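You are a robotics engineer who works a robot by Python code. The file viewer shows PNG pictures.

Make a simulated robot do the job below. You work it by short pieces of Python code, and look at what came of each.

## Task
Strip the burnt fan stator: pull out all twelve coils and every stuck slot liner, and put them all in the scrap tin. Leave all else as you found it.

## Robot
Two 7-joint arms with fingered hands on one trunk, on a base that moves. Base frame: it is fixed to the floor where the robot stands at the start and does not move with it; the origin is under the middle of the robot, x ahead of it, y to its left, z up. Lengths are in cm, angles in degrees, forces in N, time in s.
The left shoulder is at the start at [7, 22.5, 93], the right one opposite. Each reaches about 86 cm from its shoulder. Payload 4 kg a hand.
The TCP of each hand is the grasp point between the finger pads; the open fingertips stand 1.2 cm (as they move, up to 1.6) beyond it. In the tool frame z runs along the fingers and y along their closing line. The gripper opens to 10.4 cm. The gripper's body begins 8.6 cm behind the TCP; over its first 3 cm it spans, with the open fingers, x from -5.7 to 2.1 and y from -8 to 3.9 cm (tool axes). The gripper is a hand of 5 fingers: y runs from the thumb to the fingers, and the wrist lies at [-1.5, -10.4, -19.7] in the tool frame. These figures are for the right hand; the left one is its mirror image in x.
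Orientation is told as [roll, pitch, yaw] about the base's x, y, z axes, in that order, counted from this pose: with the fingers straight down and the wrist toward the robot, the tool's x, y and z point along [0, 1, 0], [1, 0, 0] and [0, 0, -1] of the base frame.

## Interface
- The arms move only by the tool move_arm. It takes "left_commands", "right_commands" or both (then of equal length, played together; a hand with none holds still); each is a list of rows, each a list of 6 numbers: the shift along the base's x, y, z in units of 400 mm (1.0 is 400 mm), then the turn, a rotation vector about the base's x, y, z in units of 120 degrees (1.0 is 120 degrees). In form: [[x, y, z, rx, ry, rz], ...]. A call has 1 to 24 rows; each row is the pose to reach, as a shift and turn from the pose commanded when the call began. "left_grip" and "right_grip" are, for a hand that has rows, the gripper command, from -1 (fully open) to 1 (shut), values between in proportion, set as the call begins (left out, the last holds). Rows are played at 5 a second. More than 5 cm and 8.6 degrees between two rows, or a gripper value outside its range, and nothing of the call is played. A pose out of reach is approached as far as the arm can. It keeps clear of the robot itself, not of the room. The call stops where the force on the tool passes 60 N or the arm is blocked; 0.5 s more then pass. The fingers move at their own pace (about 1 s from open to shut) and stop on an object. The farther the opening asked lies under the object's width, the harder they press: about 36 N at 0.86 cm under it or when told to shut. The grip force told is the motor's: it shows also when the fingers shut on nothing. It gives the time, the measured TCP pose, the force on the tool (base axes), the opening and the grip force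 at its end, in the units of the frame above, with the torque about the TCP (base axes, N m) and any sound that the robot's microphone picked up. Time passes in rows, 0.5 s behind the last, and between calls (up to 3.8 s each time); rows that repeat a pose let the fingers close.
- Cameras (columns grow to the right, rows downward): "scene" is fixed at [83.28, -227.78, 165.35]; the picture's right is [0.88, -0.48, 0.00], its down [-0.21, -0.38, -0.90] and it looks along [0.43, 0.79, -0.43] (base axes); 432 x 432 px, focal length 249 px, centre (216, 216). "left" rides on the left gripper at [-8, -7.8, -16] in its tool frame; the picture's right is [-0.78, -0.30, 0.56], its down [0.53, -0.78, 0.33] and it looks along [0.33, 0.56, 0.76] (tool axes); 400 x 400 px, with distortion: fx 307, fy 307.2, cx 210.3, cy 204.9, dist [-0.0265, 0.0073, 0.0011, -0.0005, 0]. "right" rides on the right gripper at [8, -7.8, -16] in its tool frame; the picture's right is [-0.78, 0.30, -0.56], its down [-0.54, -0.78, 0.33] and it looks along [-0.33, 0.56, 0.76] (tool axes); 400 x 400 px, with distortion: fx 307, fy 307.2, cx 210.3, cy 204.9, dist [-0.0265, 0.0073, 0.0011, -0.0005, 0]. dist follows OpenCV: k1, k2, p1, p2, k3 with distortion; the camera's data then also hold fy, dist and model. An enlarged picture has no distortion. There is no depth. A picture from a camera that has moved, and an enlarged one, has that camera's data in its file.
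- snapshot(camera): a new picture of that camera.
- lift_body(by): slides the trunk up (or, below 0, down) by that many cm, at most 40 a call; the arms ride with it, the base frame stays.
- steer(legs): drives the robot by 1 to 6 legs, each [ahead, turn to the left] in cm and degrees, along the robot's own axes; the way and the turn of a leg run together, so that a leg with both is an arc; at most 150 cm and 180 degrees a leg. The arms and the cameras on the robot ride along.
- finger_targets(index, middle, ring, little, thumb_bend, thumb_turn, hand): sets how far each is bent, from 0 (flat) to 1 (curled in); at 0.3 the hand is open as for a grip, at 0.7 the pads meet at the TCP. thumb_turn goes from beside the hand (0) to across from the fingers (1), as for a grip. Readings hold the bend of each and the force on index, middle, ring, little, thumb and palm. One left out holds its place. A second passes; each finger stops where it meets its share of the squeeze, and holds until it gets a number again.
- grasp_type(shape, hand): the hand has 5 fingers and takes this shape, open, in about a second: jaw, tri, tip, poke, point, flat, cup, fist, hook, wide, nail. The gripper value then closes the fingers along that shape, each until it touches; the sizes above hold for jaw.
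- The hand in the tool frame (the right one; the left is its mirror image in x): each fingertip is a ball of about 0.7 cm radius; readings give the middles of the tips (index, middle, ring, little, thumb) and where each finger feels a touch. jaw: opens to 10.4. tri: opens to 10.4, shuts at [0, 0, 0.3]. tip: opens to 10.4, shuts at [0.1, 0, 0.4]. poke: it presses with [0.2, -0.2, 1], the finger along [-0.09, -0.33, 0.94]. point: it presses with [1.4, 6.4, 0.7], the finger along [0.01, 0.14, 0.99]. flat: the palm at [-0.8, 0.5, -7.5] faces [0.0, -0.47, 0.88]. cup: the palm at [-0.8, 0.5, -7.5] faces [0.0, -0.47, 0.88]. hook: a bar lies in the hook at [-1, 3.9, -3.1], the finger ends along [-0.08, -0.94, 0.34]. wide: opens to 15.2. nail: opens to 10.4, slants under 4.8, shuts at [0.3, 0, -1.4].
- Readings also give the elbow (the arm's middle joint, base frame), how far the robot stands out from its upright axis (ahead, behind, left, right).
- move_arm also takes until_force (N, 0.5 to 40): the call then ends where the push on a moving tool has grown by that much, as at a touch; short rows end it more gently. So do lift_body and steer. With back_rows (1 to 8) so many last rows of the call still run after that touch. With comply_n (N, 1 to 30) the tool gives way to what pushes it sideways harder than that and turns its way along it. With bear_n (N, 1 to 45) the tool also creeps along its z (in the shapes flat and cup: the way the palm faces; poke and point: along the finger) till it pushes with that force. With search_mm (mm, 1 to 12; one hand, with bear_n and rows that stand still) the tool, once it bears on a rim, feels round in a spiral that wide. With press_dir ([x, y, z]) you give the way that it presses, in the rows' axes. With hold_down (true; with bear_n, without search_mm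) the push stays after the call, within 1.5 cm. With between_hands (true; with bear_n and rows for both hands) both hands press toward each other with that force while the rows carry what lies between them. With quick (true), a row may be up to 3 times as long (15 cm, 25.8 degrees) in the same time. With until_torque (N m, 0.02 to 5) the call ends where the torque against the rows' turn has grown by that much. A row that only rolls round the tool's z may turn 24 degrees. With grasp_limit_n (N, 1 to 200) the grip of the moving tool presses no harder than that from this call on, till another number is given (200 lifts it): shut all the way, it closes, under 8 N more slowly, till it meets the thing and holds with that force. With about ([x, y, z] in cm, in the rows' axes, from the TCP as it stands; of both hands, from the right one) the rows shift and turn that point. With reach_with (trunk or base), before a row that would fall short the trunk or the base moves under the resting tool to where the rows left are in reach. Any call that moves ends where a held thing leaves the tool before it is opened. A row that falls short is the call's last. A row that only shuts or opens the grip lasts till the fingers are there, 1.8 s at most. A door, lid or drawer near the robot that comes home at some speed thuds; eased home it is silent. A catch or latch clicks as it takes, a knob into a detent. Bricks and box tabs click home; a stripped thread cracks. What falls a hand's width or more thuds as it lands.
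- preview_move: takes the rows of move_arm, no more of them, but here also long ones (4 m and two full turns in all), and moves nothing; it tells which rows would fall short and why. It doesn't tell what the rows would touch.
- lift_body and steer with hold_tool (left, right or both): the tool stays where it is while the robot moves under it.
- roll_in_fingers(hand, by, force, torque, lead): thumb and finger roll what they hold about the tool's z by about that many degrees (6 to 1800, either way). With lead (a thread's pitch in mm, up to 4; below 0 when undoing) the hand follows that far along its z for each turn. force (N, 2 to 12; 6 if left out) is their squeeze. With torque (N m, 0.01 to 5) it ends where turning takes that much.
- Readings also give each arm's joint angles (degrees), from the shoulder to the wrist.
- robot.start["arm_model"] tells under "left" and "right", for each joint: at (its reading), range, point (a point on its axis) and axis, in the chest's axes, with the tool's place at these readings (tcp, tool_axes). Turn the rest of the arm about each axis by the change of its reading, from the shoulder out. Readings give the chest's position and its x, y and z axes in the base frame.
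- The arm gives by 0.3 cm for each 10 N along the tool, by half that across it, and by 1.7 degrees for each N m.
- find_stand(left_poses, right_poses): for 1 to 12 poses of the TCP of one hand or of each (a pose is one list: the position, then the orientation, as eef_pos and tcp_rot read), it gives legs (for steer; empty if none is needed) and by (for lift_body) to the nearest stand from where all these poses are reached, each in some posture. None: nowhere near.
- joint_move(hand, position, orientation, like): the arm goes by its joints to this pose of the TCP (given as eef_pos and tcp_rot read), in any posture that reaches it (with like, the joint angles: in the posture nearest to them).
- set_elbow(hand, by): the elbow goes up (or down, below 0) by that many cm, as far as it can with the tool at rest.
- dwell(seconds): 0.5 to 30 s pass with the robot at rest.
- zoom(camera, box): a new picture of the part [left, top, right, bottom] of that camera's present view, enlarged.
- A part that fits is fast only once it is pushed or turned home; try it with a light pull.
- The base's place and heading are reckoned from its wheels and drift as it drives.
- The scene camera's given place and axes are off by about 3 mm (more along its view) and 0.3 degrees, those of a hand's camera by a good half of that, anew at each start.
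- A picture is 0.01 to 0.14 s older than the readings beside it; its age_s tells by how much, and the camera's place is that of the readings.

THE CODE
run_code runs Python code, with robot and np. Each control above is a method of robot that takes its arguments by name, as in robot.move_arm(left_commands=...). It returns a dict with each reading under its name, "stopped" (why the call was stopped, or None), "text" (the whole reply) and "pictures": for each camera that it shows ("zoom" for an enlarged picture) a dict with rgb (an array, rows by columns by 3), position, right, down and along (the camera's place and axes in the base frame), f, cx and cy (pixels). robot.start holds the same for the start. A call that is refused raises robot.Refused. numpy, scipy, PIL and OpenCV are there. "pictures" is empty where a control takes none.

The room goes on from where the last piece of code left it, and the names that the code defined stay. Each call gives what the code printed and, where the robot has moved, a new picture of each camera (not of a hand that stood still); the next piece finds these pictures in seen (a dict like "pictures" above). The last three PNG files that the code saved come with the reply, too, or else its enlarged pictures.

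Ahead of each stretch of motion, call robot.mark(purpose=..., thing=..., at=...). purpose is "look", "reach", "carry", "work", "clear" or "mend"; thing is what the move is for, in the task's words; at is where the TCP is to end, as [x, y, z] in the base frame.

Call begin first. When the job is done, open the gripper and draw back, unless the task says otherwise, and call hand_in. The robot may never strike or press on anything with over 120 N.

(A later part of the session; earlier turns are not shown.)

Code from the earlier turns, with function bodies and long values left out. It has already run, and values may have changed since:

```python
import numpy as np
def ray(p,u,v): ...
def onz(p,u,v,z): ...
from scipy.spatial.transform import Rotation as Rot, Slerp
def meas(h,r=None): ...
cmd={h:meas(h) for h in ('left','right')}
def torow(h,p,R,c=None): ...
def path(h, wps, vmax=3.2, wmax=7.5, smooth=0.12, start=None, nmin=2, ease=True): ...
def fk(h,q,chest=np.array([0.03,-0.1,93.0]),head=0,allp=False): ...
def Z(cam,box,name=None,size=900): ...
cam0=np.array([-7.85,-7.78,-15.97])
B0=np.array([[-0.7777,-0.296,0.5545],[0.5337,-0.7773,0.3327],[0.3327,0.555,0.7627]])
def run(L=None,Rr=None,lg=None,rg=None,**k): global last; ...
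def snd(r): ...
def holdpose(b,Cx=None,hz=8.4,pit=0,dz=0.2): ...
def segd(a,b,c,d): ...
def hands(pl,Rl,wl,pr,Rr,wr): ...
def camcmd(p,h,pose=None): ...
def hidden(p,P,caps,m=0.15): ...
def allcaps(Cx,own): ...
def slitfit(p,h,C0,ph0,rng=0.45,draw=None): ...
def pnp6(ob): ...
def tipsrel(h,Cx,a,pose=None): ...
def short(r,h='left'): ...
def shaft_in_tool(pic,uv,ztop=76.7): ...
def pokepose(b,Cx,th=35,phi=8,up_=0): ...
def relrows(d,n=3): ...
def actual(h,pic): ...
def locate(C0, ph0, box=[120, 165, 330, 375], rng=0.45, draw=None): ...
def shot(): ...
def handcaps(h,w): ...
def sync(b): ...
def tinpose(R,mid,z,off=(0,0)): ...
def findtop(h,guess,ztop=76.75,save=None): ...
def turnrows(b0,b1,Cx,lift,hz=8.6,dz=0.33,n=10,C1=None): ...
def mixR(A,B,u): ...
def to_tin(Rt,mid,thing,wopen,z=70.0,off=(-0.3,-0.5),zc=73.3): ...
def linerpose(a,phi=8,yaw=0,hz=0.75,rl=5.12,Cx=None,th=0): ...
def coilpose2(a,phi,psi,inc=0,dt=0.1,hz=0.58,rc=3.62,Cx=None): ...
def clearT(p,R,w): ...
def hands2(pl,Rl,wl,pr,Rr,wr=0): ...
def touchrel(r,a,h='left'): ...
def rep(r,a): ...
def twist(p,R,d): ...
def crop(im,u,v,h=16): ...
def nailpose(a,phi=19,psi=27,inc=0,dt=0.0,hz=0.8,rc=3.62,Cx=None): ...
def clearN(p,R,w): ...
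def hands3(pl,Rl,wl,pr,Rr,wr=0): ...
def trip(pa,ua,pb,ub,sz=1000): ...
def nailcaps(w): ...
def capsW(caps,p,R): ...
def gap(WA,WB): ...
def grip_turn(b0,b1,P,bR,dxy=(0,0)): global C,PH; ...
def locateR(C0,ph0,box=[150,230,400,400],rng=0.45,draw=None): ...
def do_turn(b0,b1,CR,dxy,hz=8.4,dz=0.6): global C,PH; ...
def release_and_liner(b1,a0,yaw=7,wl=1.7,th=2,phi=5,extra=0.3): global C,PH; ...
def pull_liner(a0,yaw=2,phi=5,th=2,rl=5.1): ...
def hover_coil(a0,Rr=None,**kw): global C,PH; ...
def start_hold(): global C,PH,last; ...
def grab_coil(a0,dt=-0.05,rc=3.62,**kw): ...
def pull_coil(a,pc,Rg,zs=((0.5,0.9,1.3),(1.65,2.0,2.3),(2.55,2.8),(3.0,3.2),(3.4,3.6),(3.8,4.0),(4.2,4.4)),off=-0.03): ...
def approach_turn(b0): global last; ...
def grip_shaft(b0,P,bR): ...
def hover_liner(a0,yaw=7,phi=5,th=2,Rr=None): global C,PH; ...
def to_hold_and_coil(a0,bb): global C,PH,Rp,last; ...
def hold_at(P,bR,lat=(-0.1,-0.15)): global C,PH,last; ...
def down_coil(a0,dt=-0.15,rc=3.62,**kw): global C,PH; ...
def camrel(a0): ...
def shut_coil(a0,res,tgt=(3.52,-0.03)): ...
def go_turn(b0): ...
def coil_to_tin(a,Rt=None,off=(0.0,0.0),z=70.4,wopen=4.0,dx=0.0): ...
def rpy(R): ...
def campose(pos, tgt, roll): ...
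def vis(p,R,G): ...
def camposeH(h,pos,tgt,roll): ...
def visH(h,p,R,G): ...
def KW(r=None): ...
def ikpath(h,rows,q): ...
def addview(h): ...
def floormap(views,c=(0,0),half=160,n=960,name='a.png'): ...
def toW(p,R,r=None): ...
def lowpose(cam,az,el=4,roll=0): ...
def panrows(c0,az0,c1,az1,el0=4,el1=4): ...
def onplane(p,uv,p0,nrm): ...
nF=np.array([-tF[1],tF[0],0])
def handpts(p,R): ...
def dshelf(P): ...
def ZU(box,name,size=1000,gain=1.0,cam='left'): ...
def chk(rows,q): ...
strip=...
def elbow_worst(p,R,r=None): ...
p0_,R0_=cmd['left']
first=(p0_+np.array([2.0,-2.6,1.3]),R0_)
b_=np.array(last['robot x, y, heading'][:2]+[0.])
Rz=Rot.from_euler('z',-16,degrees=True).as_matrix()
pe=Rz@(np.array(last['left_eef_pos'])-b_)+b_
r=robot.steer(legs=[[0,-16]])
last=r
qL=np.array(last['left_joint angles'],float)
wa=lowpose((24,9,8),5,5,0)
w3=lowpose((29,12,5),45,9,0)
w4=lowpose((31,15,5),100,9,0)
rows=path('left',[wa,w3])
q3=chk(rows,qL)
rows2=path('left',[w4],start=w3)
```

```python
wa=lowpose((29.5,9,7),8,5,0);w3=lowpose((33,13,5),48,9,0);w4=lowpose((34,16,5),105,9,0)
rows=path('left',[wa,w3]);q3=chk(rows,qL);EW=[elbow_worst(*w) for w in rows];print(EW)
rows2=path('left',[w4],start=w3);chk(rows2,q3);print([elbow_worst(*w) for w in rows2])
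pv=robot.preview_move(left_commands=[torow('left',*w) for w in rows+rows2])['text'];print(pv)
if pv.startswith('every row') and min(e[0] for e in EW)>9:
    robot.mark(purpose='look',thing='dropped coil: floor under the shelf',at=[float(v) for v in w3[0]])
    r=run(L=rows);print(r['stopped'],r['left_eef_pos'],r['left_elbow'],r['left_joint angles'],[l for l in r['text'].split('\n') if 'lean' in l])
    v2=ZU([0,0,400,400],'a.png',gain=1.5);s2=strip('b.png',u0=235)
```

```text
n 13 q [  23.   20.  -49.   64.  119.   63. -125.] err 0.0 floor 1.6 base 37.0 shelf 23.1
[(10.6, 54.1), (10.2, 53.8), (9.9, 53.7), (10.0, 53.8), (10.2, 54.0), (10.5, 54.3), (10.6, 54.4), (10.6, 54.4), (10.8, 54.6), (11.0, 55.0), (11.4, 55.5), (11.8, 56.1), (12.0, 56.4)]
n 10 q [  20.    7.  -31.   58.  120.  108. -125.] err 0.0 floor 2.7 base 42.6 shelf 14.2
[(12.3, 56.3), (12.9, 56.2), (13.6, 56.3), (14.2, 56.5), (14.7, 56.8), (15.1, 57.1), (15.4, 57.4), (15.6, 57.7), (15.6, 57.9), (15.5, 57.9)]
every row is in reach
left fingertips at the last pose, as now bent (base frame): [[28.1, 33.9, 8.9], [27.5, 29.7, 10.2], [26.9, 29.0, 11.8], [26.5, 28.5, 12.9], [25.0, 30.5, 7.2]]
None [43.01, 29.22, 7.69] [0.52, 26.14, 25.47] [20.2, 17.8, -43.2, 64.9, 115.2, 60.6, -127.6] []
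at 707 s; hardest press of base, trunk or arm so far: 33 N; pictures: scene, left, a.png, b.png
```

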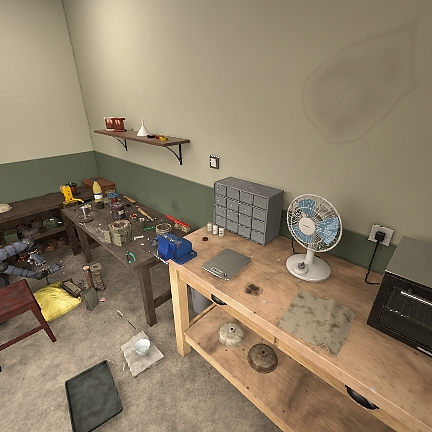

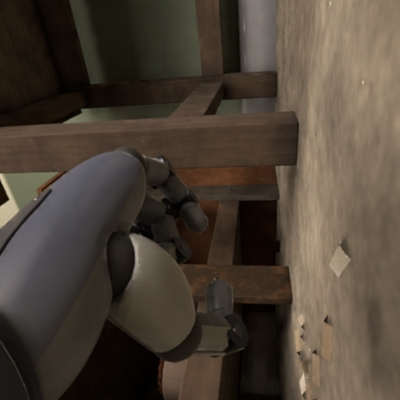

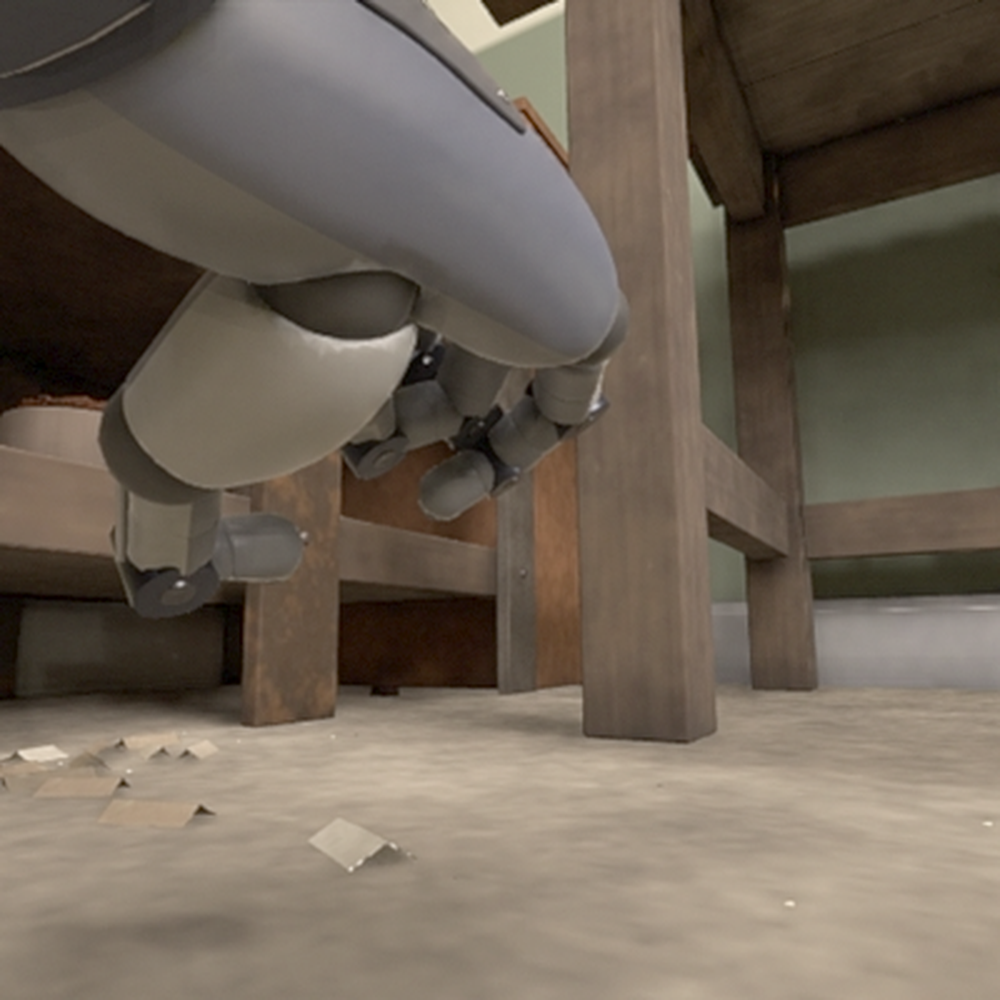

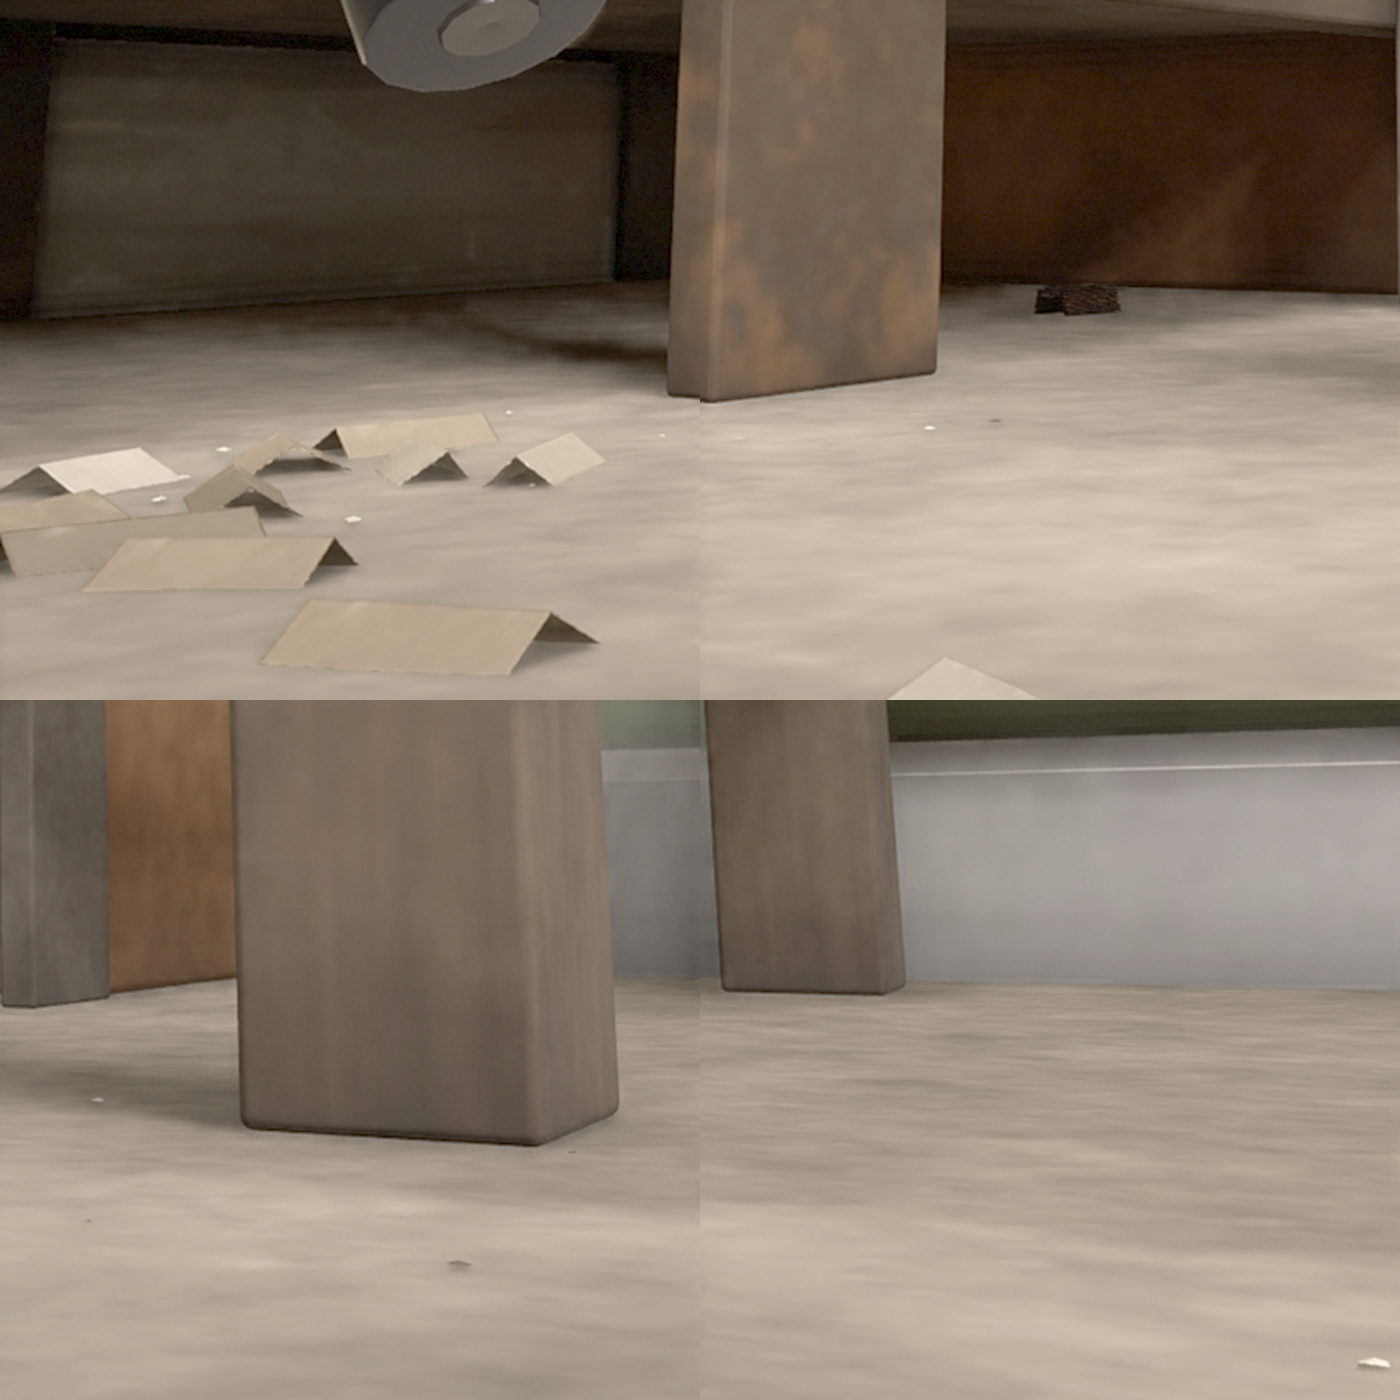

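```python
pz=ZU([257,226,297,266],'a.png',gain=1.8)
pz2=ZU([245,213,311,279],'b.png',gain=1.8)
pz3=ZU([235,190,345,300],'c.png',gain=1.8)
print(pz['position'],pz['f'],pz['rgb'].shape,pz['along'])
def unrot(p,x,y,size=1000):
    N=p['rgb'].shape[0];return (y*N/size-0.5,N-x*N/size-0.5)
```

```text
[33.05 12.95  5.05] 3056.3 (400, 400, 3) [0.6624 0.7332 0.1539]
at 707 s; hardest press of base, trunk or arm so far: 33 N; pictures: a.png, b.png, c.png
```

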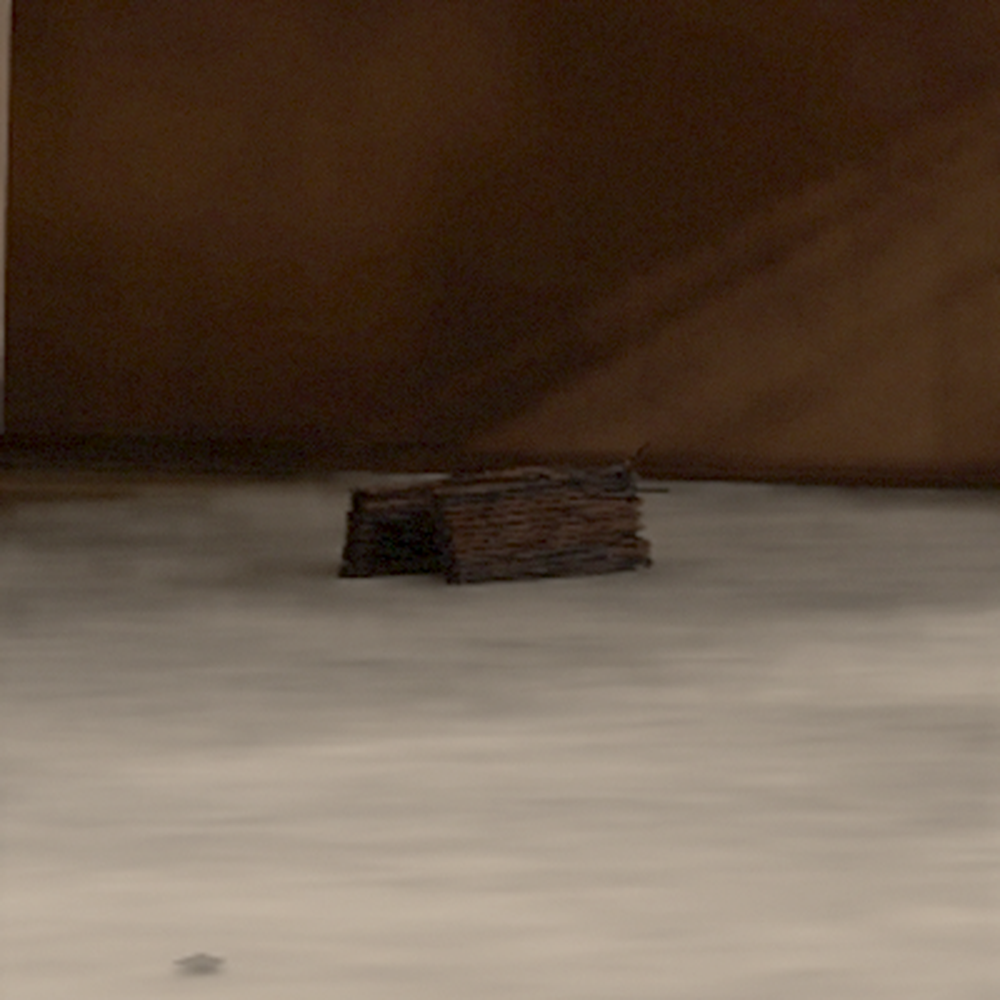

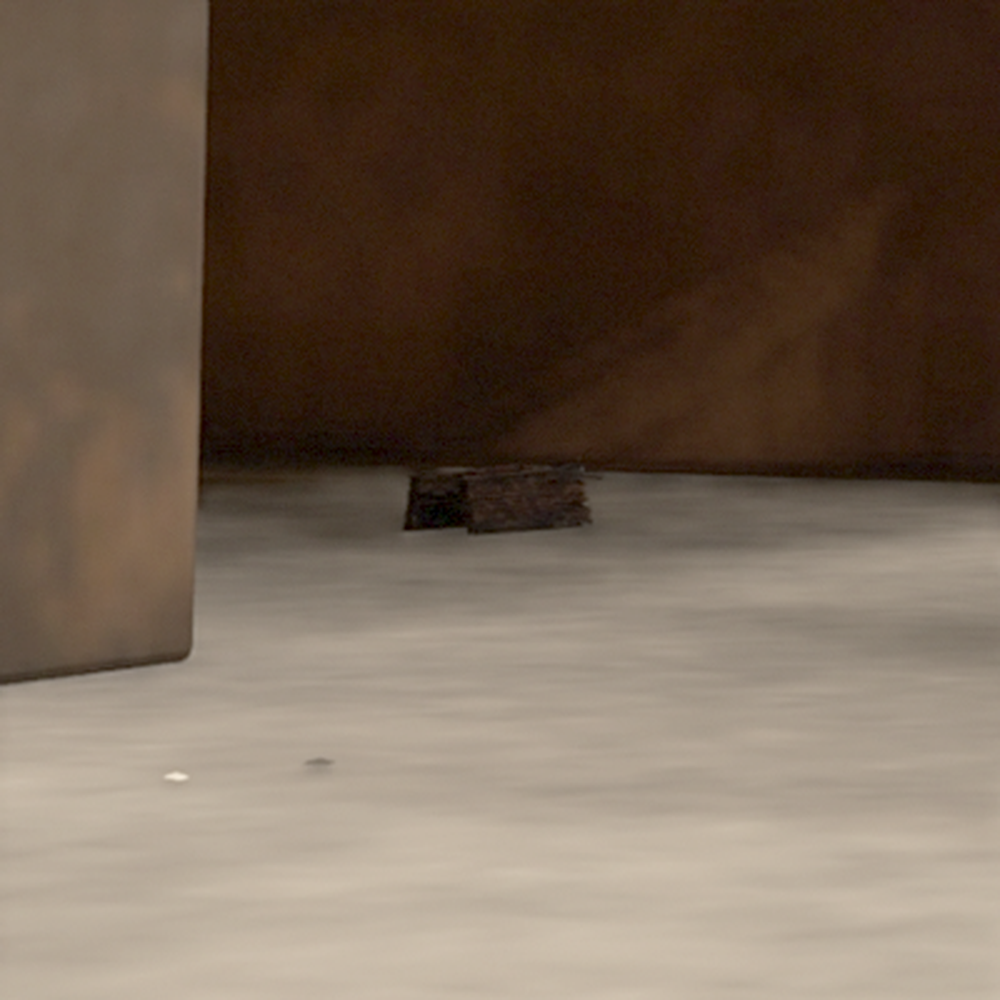

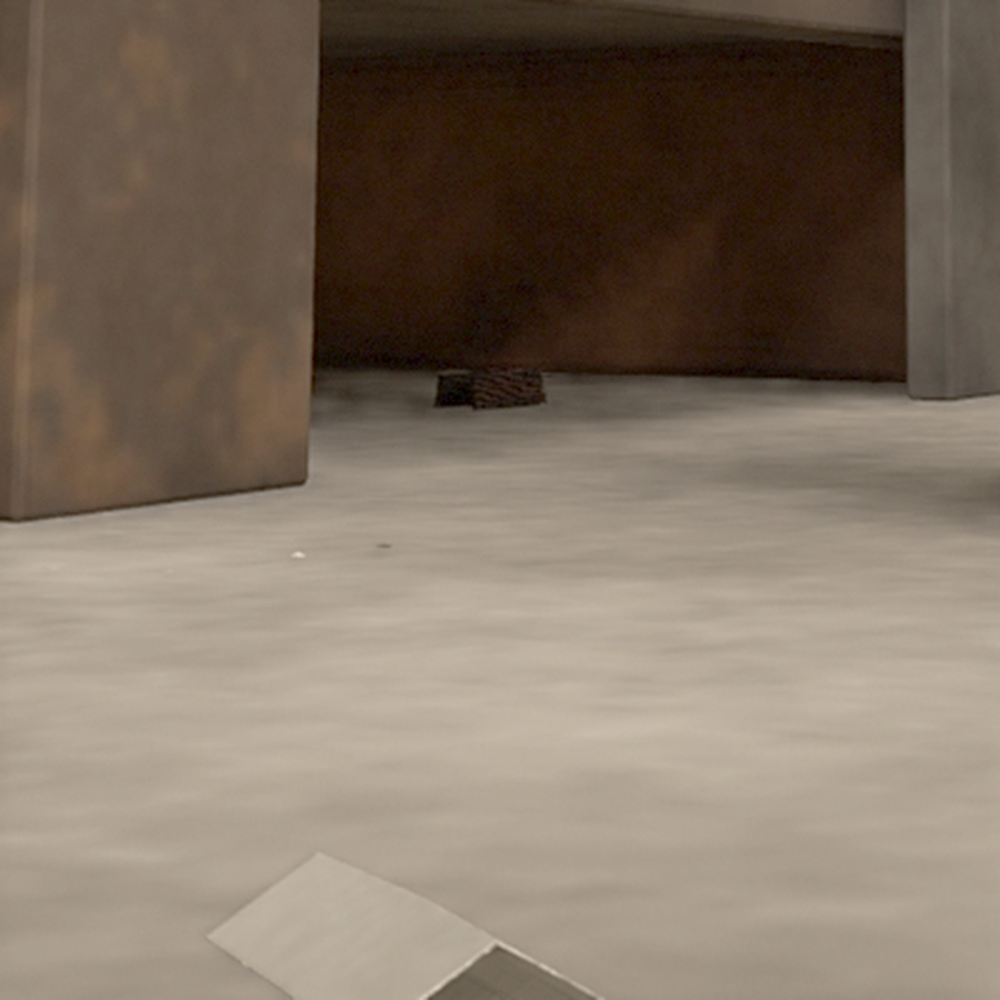

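```python
for xy in [(340,575),(450,583),(650,567),(355,492),(435,490),(632,467)]:
    u,v=unrot(pz,*xy);o,d=ray(pz,u,v);print(xy,'az',np.degrees(np.arctan2(d[1],d[0])).round(2),'el',np.degrees(np.arcsin(d[2])).round(3),onz(pz,u,v,0).round(1) if d[2]<0 else '')
sA=Z('scene',[45,170,135,260],'a.png',1200)
sB=Z('scene',[55,215,115,275],'b.png',1200)
lA=ZU([130,70,340,280],'c.png',1200,gain=1.6)
```

```text
(340, 575) az 56.56 el -3.882 [74.1 75.1  0. ]
(450, 583) az 55.77 el -3.949 [74.2 73.4  0. ]
(650, 567) az 54.33 el -3.854 [76.8 73.9  0. ]
(355, 492) az 56.47 el -3.296 [81.5 86.   0. ]
(435, 490) az 55.89 el -3.289 [82.3 85.7  0. ]
(632, 467) az 54.47 el -3.141 [86.5 87.8  0. ]
at 707 s; hardest press of base, trunk or arm so far: 33 N; pictures: a.png, b.png, c.png
```

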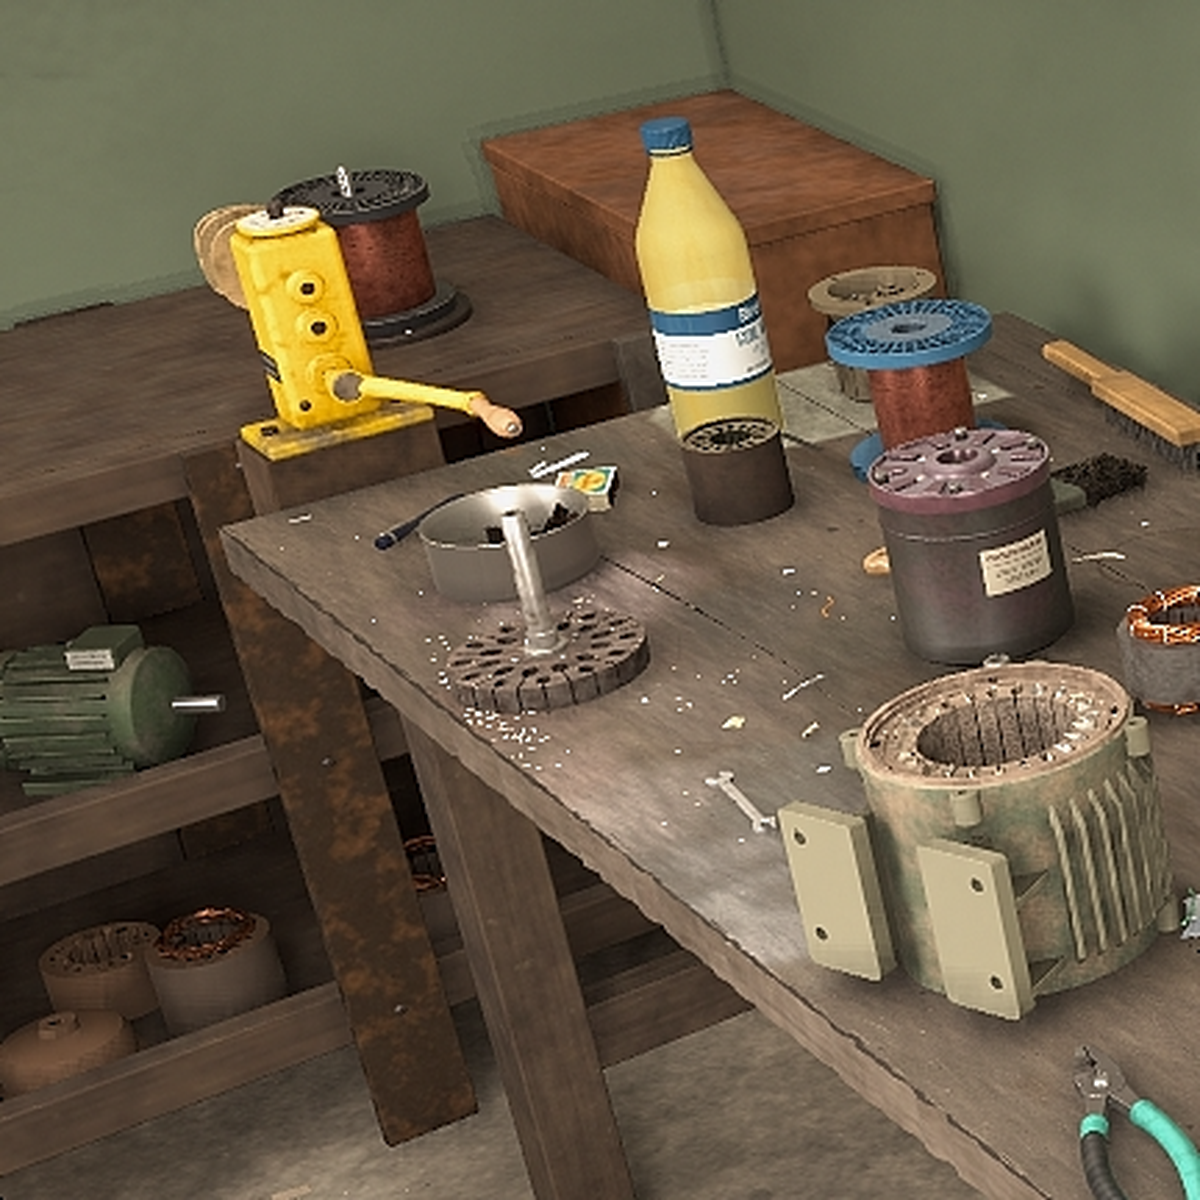

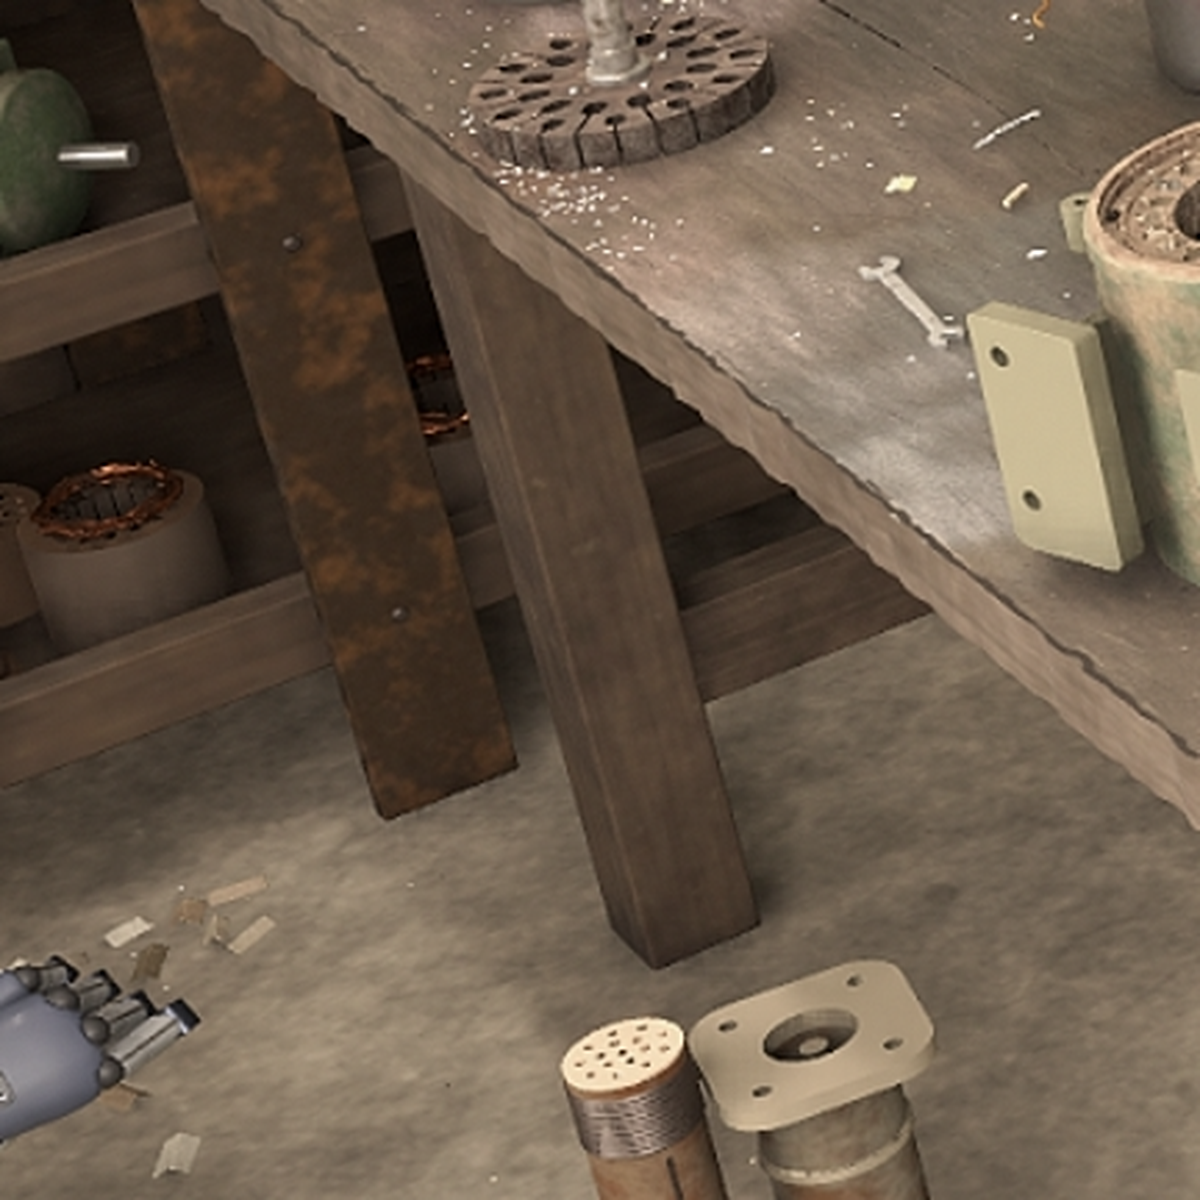

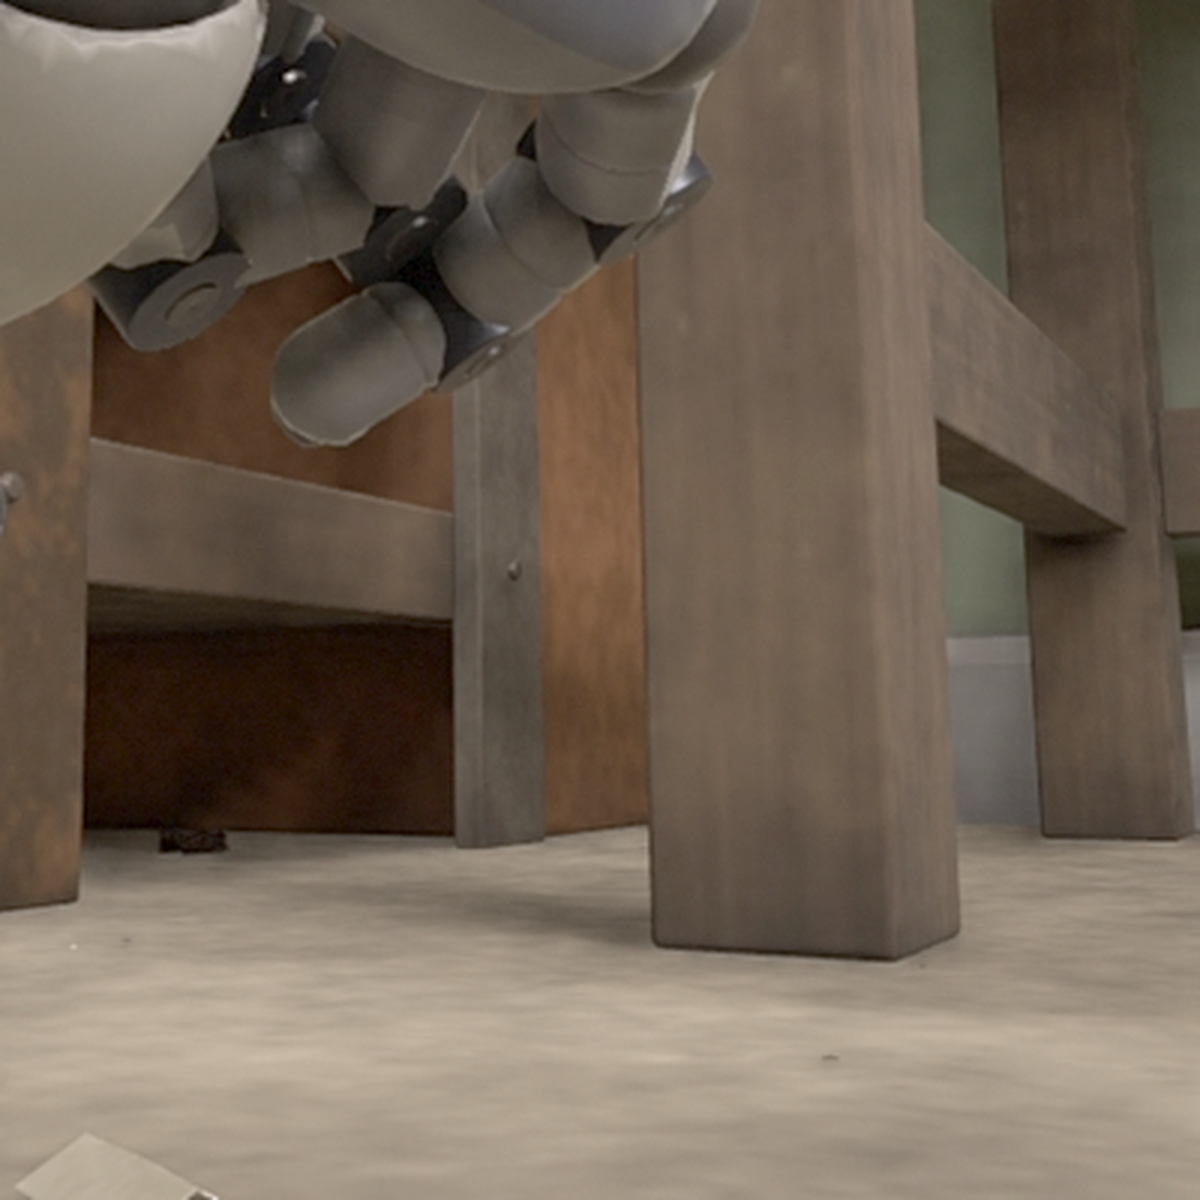

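```python
def sc(p,x,y,size=1200):
    N=p['rgb'].shape[0];return (x*N/size-0.5,y*N/size-0.5)
def tri2(r1,r2):
    (o1,d1),(o2,d2)=r1,r2;A=np.array([d1,-d2]).T;t=np.linalg.lstsq(A,o2-o1,rcond=None)[0];return ((o1+d1*t[0]+o2+d2*t[1])/2).round(1),round(float(np.linalg.norm(o1+d1*t[0]-o2-d2*t[1])),2)
for nm,s_,l_ in [('post R',(518,766),(78,902)),('leg FL',(613,929),(654,947)),('leg FR',(655,969),(897,961)),('leg BR',(761,924),(961,933))]:
    print(nm,'scene',onz(sB,*sc(sB,*s_),0).round(1),'low',onz(lA,*unrot(lA,*l_,1200),0).round(1),'tri',tri2(ray(sB,*sc(sB,*s_)),ray(lA,*unrot(lA,*l_,1200))))
print('post L',onz(sB,*sc(sB,386,820),0).round(1),onz(pz3,*unrot(pz3,18,521),0).round(1))
for nm,l_ in [('endpost backL',(457,847)),('endpost L',(483,848)),('endpost R',(545,841)),('cab',(647,825)),('cab side1',(455,836)),('cab side2',(85,829)),('rear leg',(1042,837)),('rear leg',(1180,839))]:
    print(nm,onz(lA,*unrot(lA,*l_,1200),0).round(1))
for nm,s_ in [('table corner',(220,530)),('edge',(1050,1190)),('left edge',(660,405)),('back corner',(1000,312))]:
    print(nm,onz(sA,*sc(sA,*s_),64.9).round(1))
print('rail bolt',tri2(ray(sB,*sc(sB,400,613)),ray(lA,*unrot(lA,8,487,1200))))
print('rail lower at post',tri2(ray(sB,*sc(sB,478,610)),ray(lA,*unrot(lA,88,585,1200))))
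for l_ in [(88,585),(452,621),(90,437),(452,513)]:
    print(l_,onplane(lA,unrot(lA,*l_,1200),(-31,31,0),nF).round(1))
```

```text
post R scene [60.7 61.5  0. ] low [61.1 59.6  0. ] tri (array([61.1, 60.2,  0.3]), 0.94)
leg FL scene [64.6 41.3  0. ] low [65.1 40.6  0. ] tri (array([64.7, 40.4,  0.3]), 0.49)
leg FR scene [66.4 36.1  0. ] low [67.1 35.3  0. ] tri (array([66.5, 35.1,  0.3]), 0.57)
leg BR scene [71.9 37.9  0. ] low [72.8 37.1  0. ] tri (array([72. , 36.8,  0.3]), 0.55)
post L [53.8 59.1  0. ] [54.3 57.4  0. ]
endpost backL [85.9 69.5  0. ]
endpost L [86.2 68.2  0. ]
endpost R [91.5 69.6  0. ]
cab [104.9  75.1   0. ]
cab side1 [91.2 75.4  0. ]
cab side2 [81.8 93.6  0. ]
rear leg [109.8  55.2   0. ]
rear leg [112.7  50.    0. ]
table corner [56.4 41.1 64.9]
edge [ 95.  -74.   64.9]
left edge [87.2 52.3 64.9]
back corner [114.9  61.4  64.9]
rail bolt (array([57.7, 59.2, 12.5]), 0.95)
rail lower at post (array([61.5, 61.2, 10.2]), 1.58)
(88, 585) [62.5 61.8  9.7]
(452, 621) [85.6 69.4  9.8]
(90, 437) [62.4 61.8 14.5]
(452, 513) [85.6 69.4 14.6]
at 707 s; hardest press of base, trunk or arm so far: 33 N; pictures: none, as the robot has not moved
```

```python
for c in nailcaps(3.4): print(np.round(c[0],1),np.round(c[1],1),c[2])
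qL=np.array(last['left_joint angles'],float);P_,R_,pts=fk('left',qL,allp=True,**KW())
print('joint pts in tool',((pts-P_)@R_).round(2));print(cam0,B0.round(2))
OR=np.array([62.5,61.5,0]);AZ=18.5;RZ=Rot.from_euler('z',AZ,degrees=True).as_matrix()
toU=lambda P:(np.array(P,float)-OR)@RZ
frU=lambda P:np.array(P,float)@RZ.T+OR
for nm,P in dict(coil=(75.5,74.7,0),postR=(61.1,59.6,0),postL=(54.3,57.4,0),legFL=(65.1,40.6,0),legFR=(67.1,35.3,0),legBR=(72.8,37.1,0),endbackL=(85.9,69.5,0),endL=(86.2,68.2,0),endR=(91.5,69.6,0),cab=(104.9,75.1,0),cabs=(91.2,75.4,0),rear=(109.8,55.2,0),rear2=(112.7,50,0),tc=(56.4,41.1,65),base=last['robot x, y, heading'][:2]+[0]).items(): print(nm,toU(P).round(1))
ev=RZ[:,1];eu=RZ[:,0]
for nm,l_ in [('rail near lower R',(935,420)),('rail near upper R',(925,225)),('far lower R',(1125,528)),('far upper R',(1118,405)),('far lower L',(1050,540)),('near lower L',(938,484))]:
    print(nm,toU(onplane(lA,unrot(lA,*l_,1200),frU((42.5,0,0)) if 'far' in nm else frU((0,-25.3 if 'R' in nm else -22,0)),eu if 'far' in nm else ev)).round(1))
pr=Z('right',[0,0,400,400],'r.png',1000)
pS=Z('scene',[20,255,75,310],'s.png',1100)
pB=Z('scene',[0,280,90,370],'b.png',1000)
```

```text
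[-0.3  2.4 -1.4] [-0.3  2.4 -1.4] 0.7
[-0.3  2.4 -1.4] [-0.2  4.4 -1.6] 0.7
[-0.2  4.4 -1.6] [-0.4  5.1 -3.8] 0.75
[-0.4  5.1 -3.8] [-0.9  2.4 -8. ] 0.88
[-0.2 -2.5 -1.5] [-0.2 -2.5 -1.5] 0.75
[-0.2 -2.5 -1.5] [-0.3 -4.9 -1.8] 0.8
[-0.3 -4.9 -1.8] [-0.3 -6.3 -4.9] 0.95
[-0.3 -6.3 -4.9] [-0.6 -3.9 -9. ] 1.5
[ 1.1  3.4 -3. ] [ 1.   0.5 -3. ] 0.7
[ 2.8  3.3 -3.6] [ 2.6  0.4 -3.8] 0.7
[ 1.   2.4 -8. ] [ 1.   2.2 -3.3] 0.9
[ 1.   0.  -3.3] [ 0.8 -0.6 -4.7] 0.7
[ 1.   2.2 -8.3] [  0.8  -6.  -12.3] 1.4
[ 2.8  2.4 -8.2] [ 2.8  2.2 -3.8] 0.9
[ 2.8  0.  -3.8] [ 2.6 -0.6 -5.2] 0.7
[ 2.8  2.2 -8.3] [  2.2  -6.  -12.3] 1.4
[ 4.5  2.4 -8.6] [ 4.5  2.2 -4.5] 0.9
[ 4.5  2.2 -4.5] [ 4.5  0.  -4.5] 0.8
[ 4.5  0.  -4.5] [ 4.3 -0.6 -5.9] 0.7
[ 4.5  2.2 -8.3] [  3.6  -6.  -12.3] 1.4
[-0.9  2.2 -8.3] [ -0.5  -6.  -12.3] 1.4
[  1.5  -6.5 -14.5] [  1.5 -10.4 -19.7] 4.0
[ -8.   -7.8 -16. ] [ -8.   -7.8 -17. ] 2.2
joint pts in tool [[ 42.12 -28.63 -53.81]
 [ 45.82 -30.14 -48.06]
 [ 39.45 -31.16 -40.55]
 [ 23.68 -31.86 -23.57]
 [ 16.06 -25.61 -21.24]
 [  1.51 -10.44 -19.72]
 [  1.51  -7.14 -15.33]]
[ -7.85  -7.78 -15.97] [[-0.78 -0.3   0.55]
 [ 0.53 -0.78  0.33]
 [ 0.33  0.56  0.76]]
coil [16.5  8.4  0. ]
postR [-1.9 -1.4  0. ]
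postL [-9.1 -1.3  0. ]
legFL [ -4.2 -20.6   0. ]
legFR [ -4.  -26.3   0. ]
legBR [  2.  -26.4   0. ]
endbackL [24.7  0.2  0. ]
endL [24.6 -1.2  0. ]
endR [30.1 -1.5  0. ]
cab [44.5 -0.6  0. ]
cabs [31.6  4.1  0. ]
rear [ 42.9 -21.    0. ]
rear2 [ 44.  -26.8   0. ]
tc [-12.3 -17.4  65. ]
base [-96.6 -39.1   0. ]
rail near lower R [  6.6 -25.3  13.8]
rail near upper R [  6.6 -25.3  19.6]
far lower R [ 42.5 -25.5  14.2]
far upper R [ 42.5 -25.6  20. ]
far lower L [ 42.5 -22.2  13.8]
near lower L [ 21.1 -22.   13.9]
at 707 s; hardest press of base, trunk or arm so far: 33 N; pictures: r.png, s.png, b.png
```

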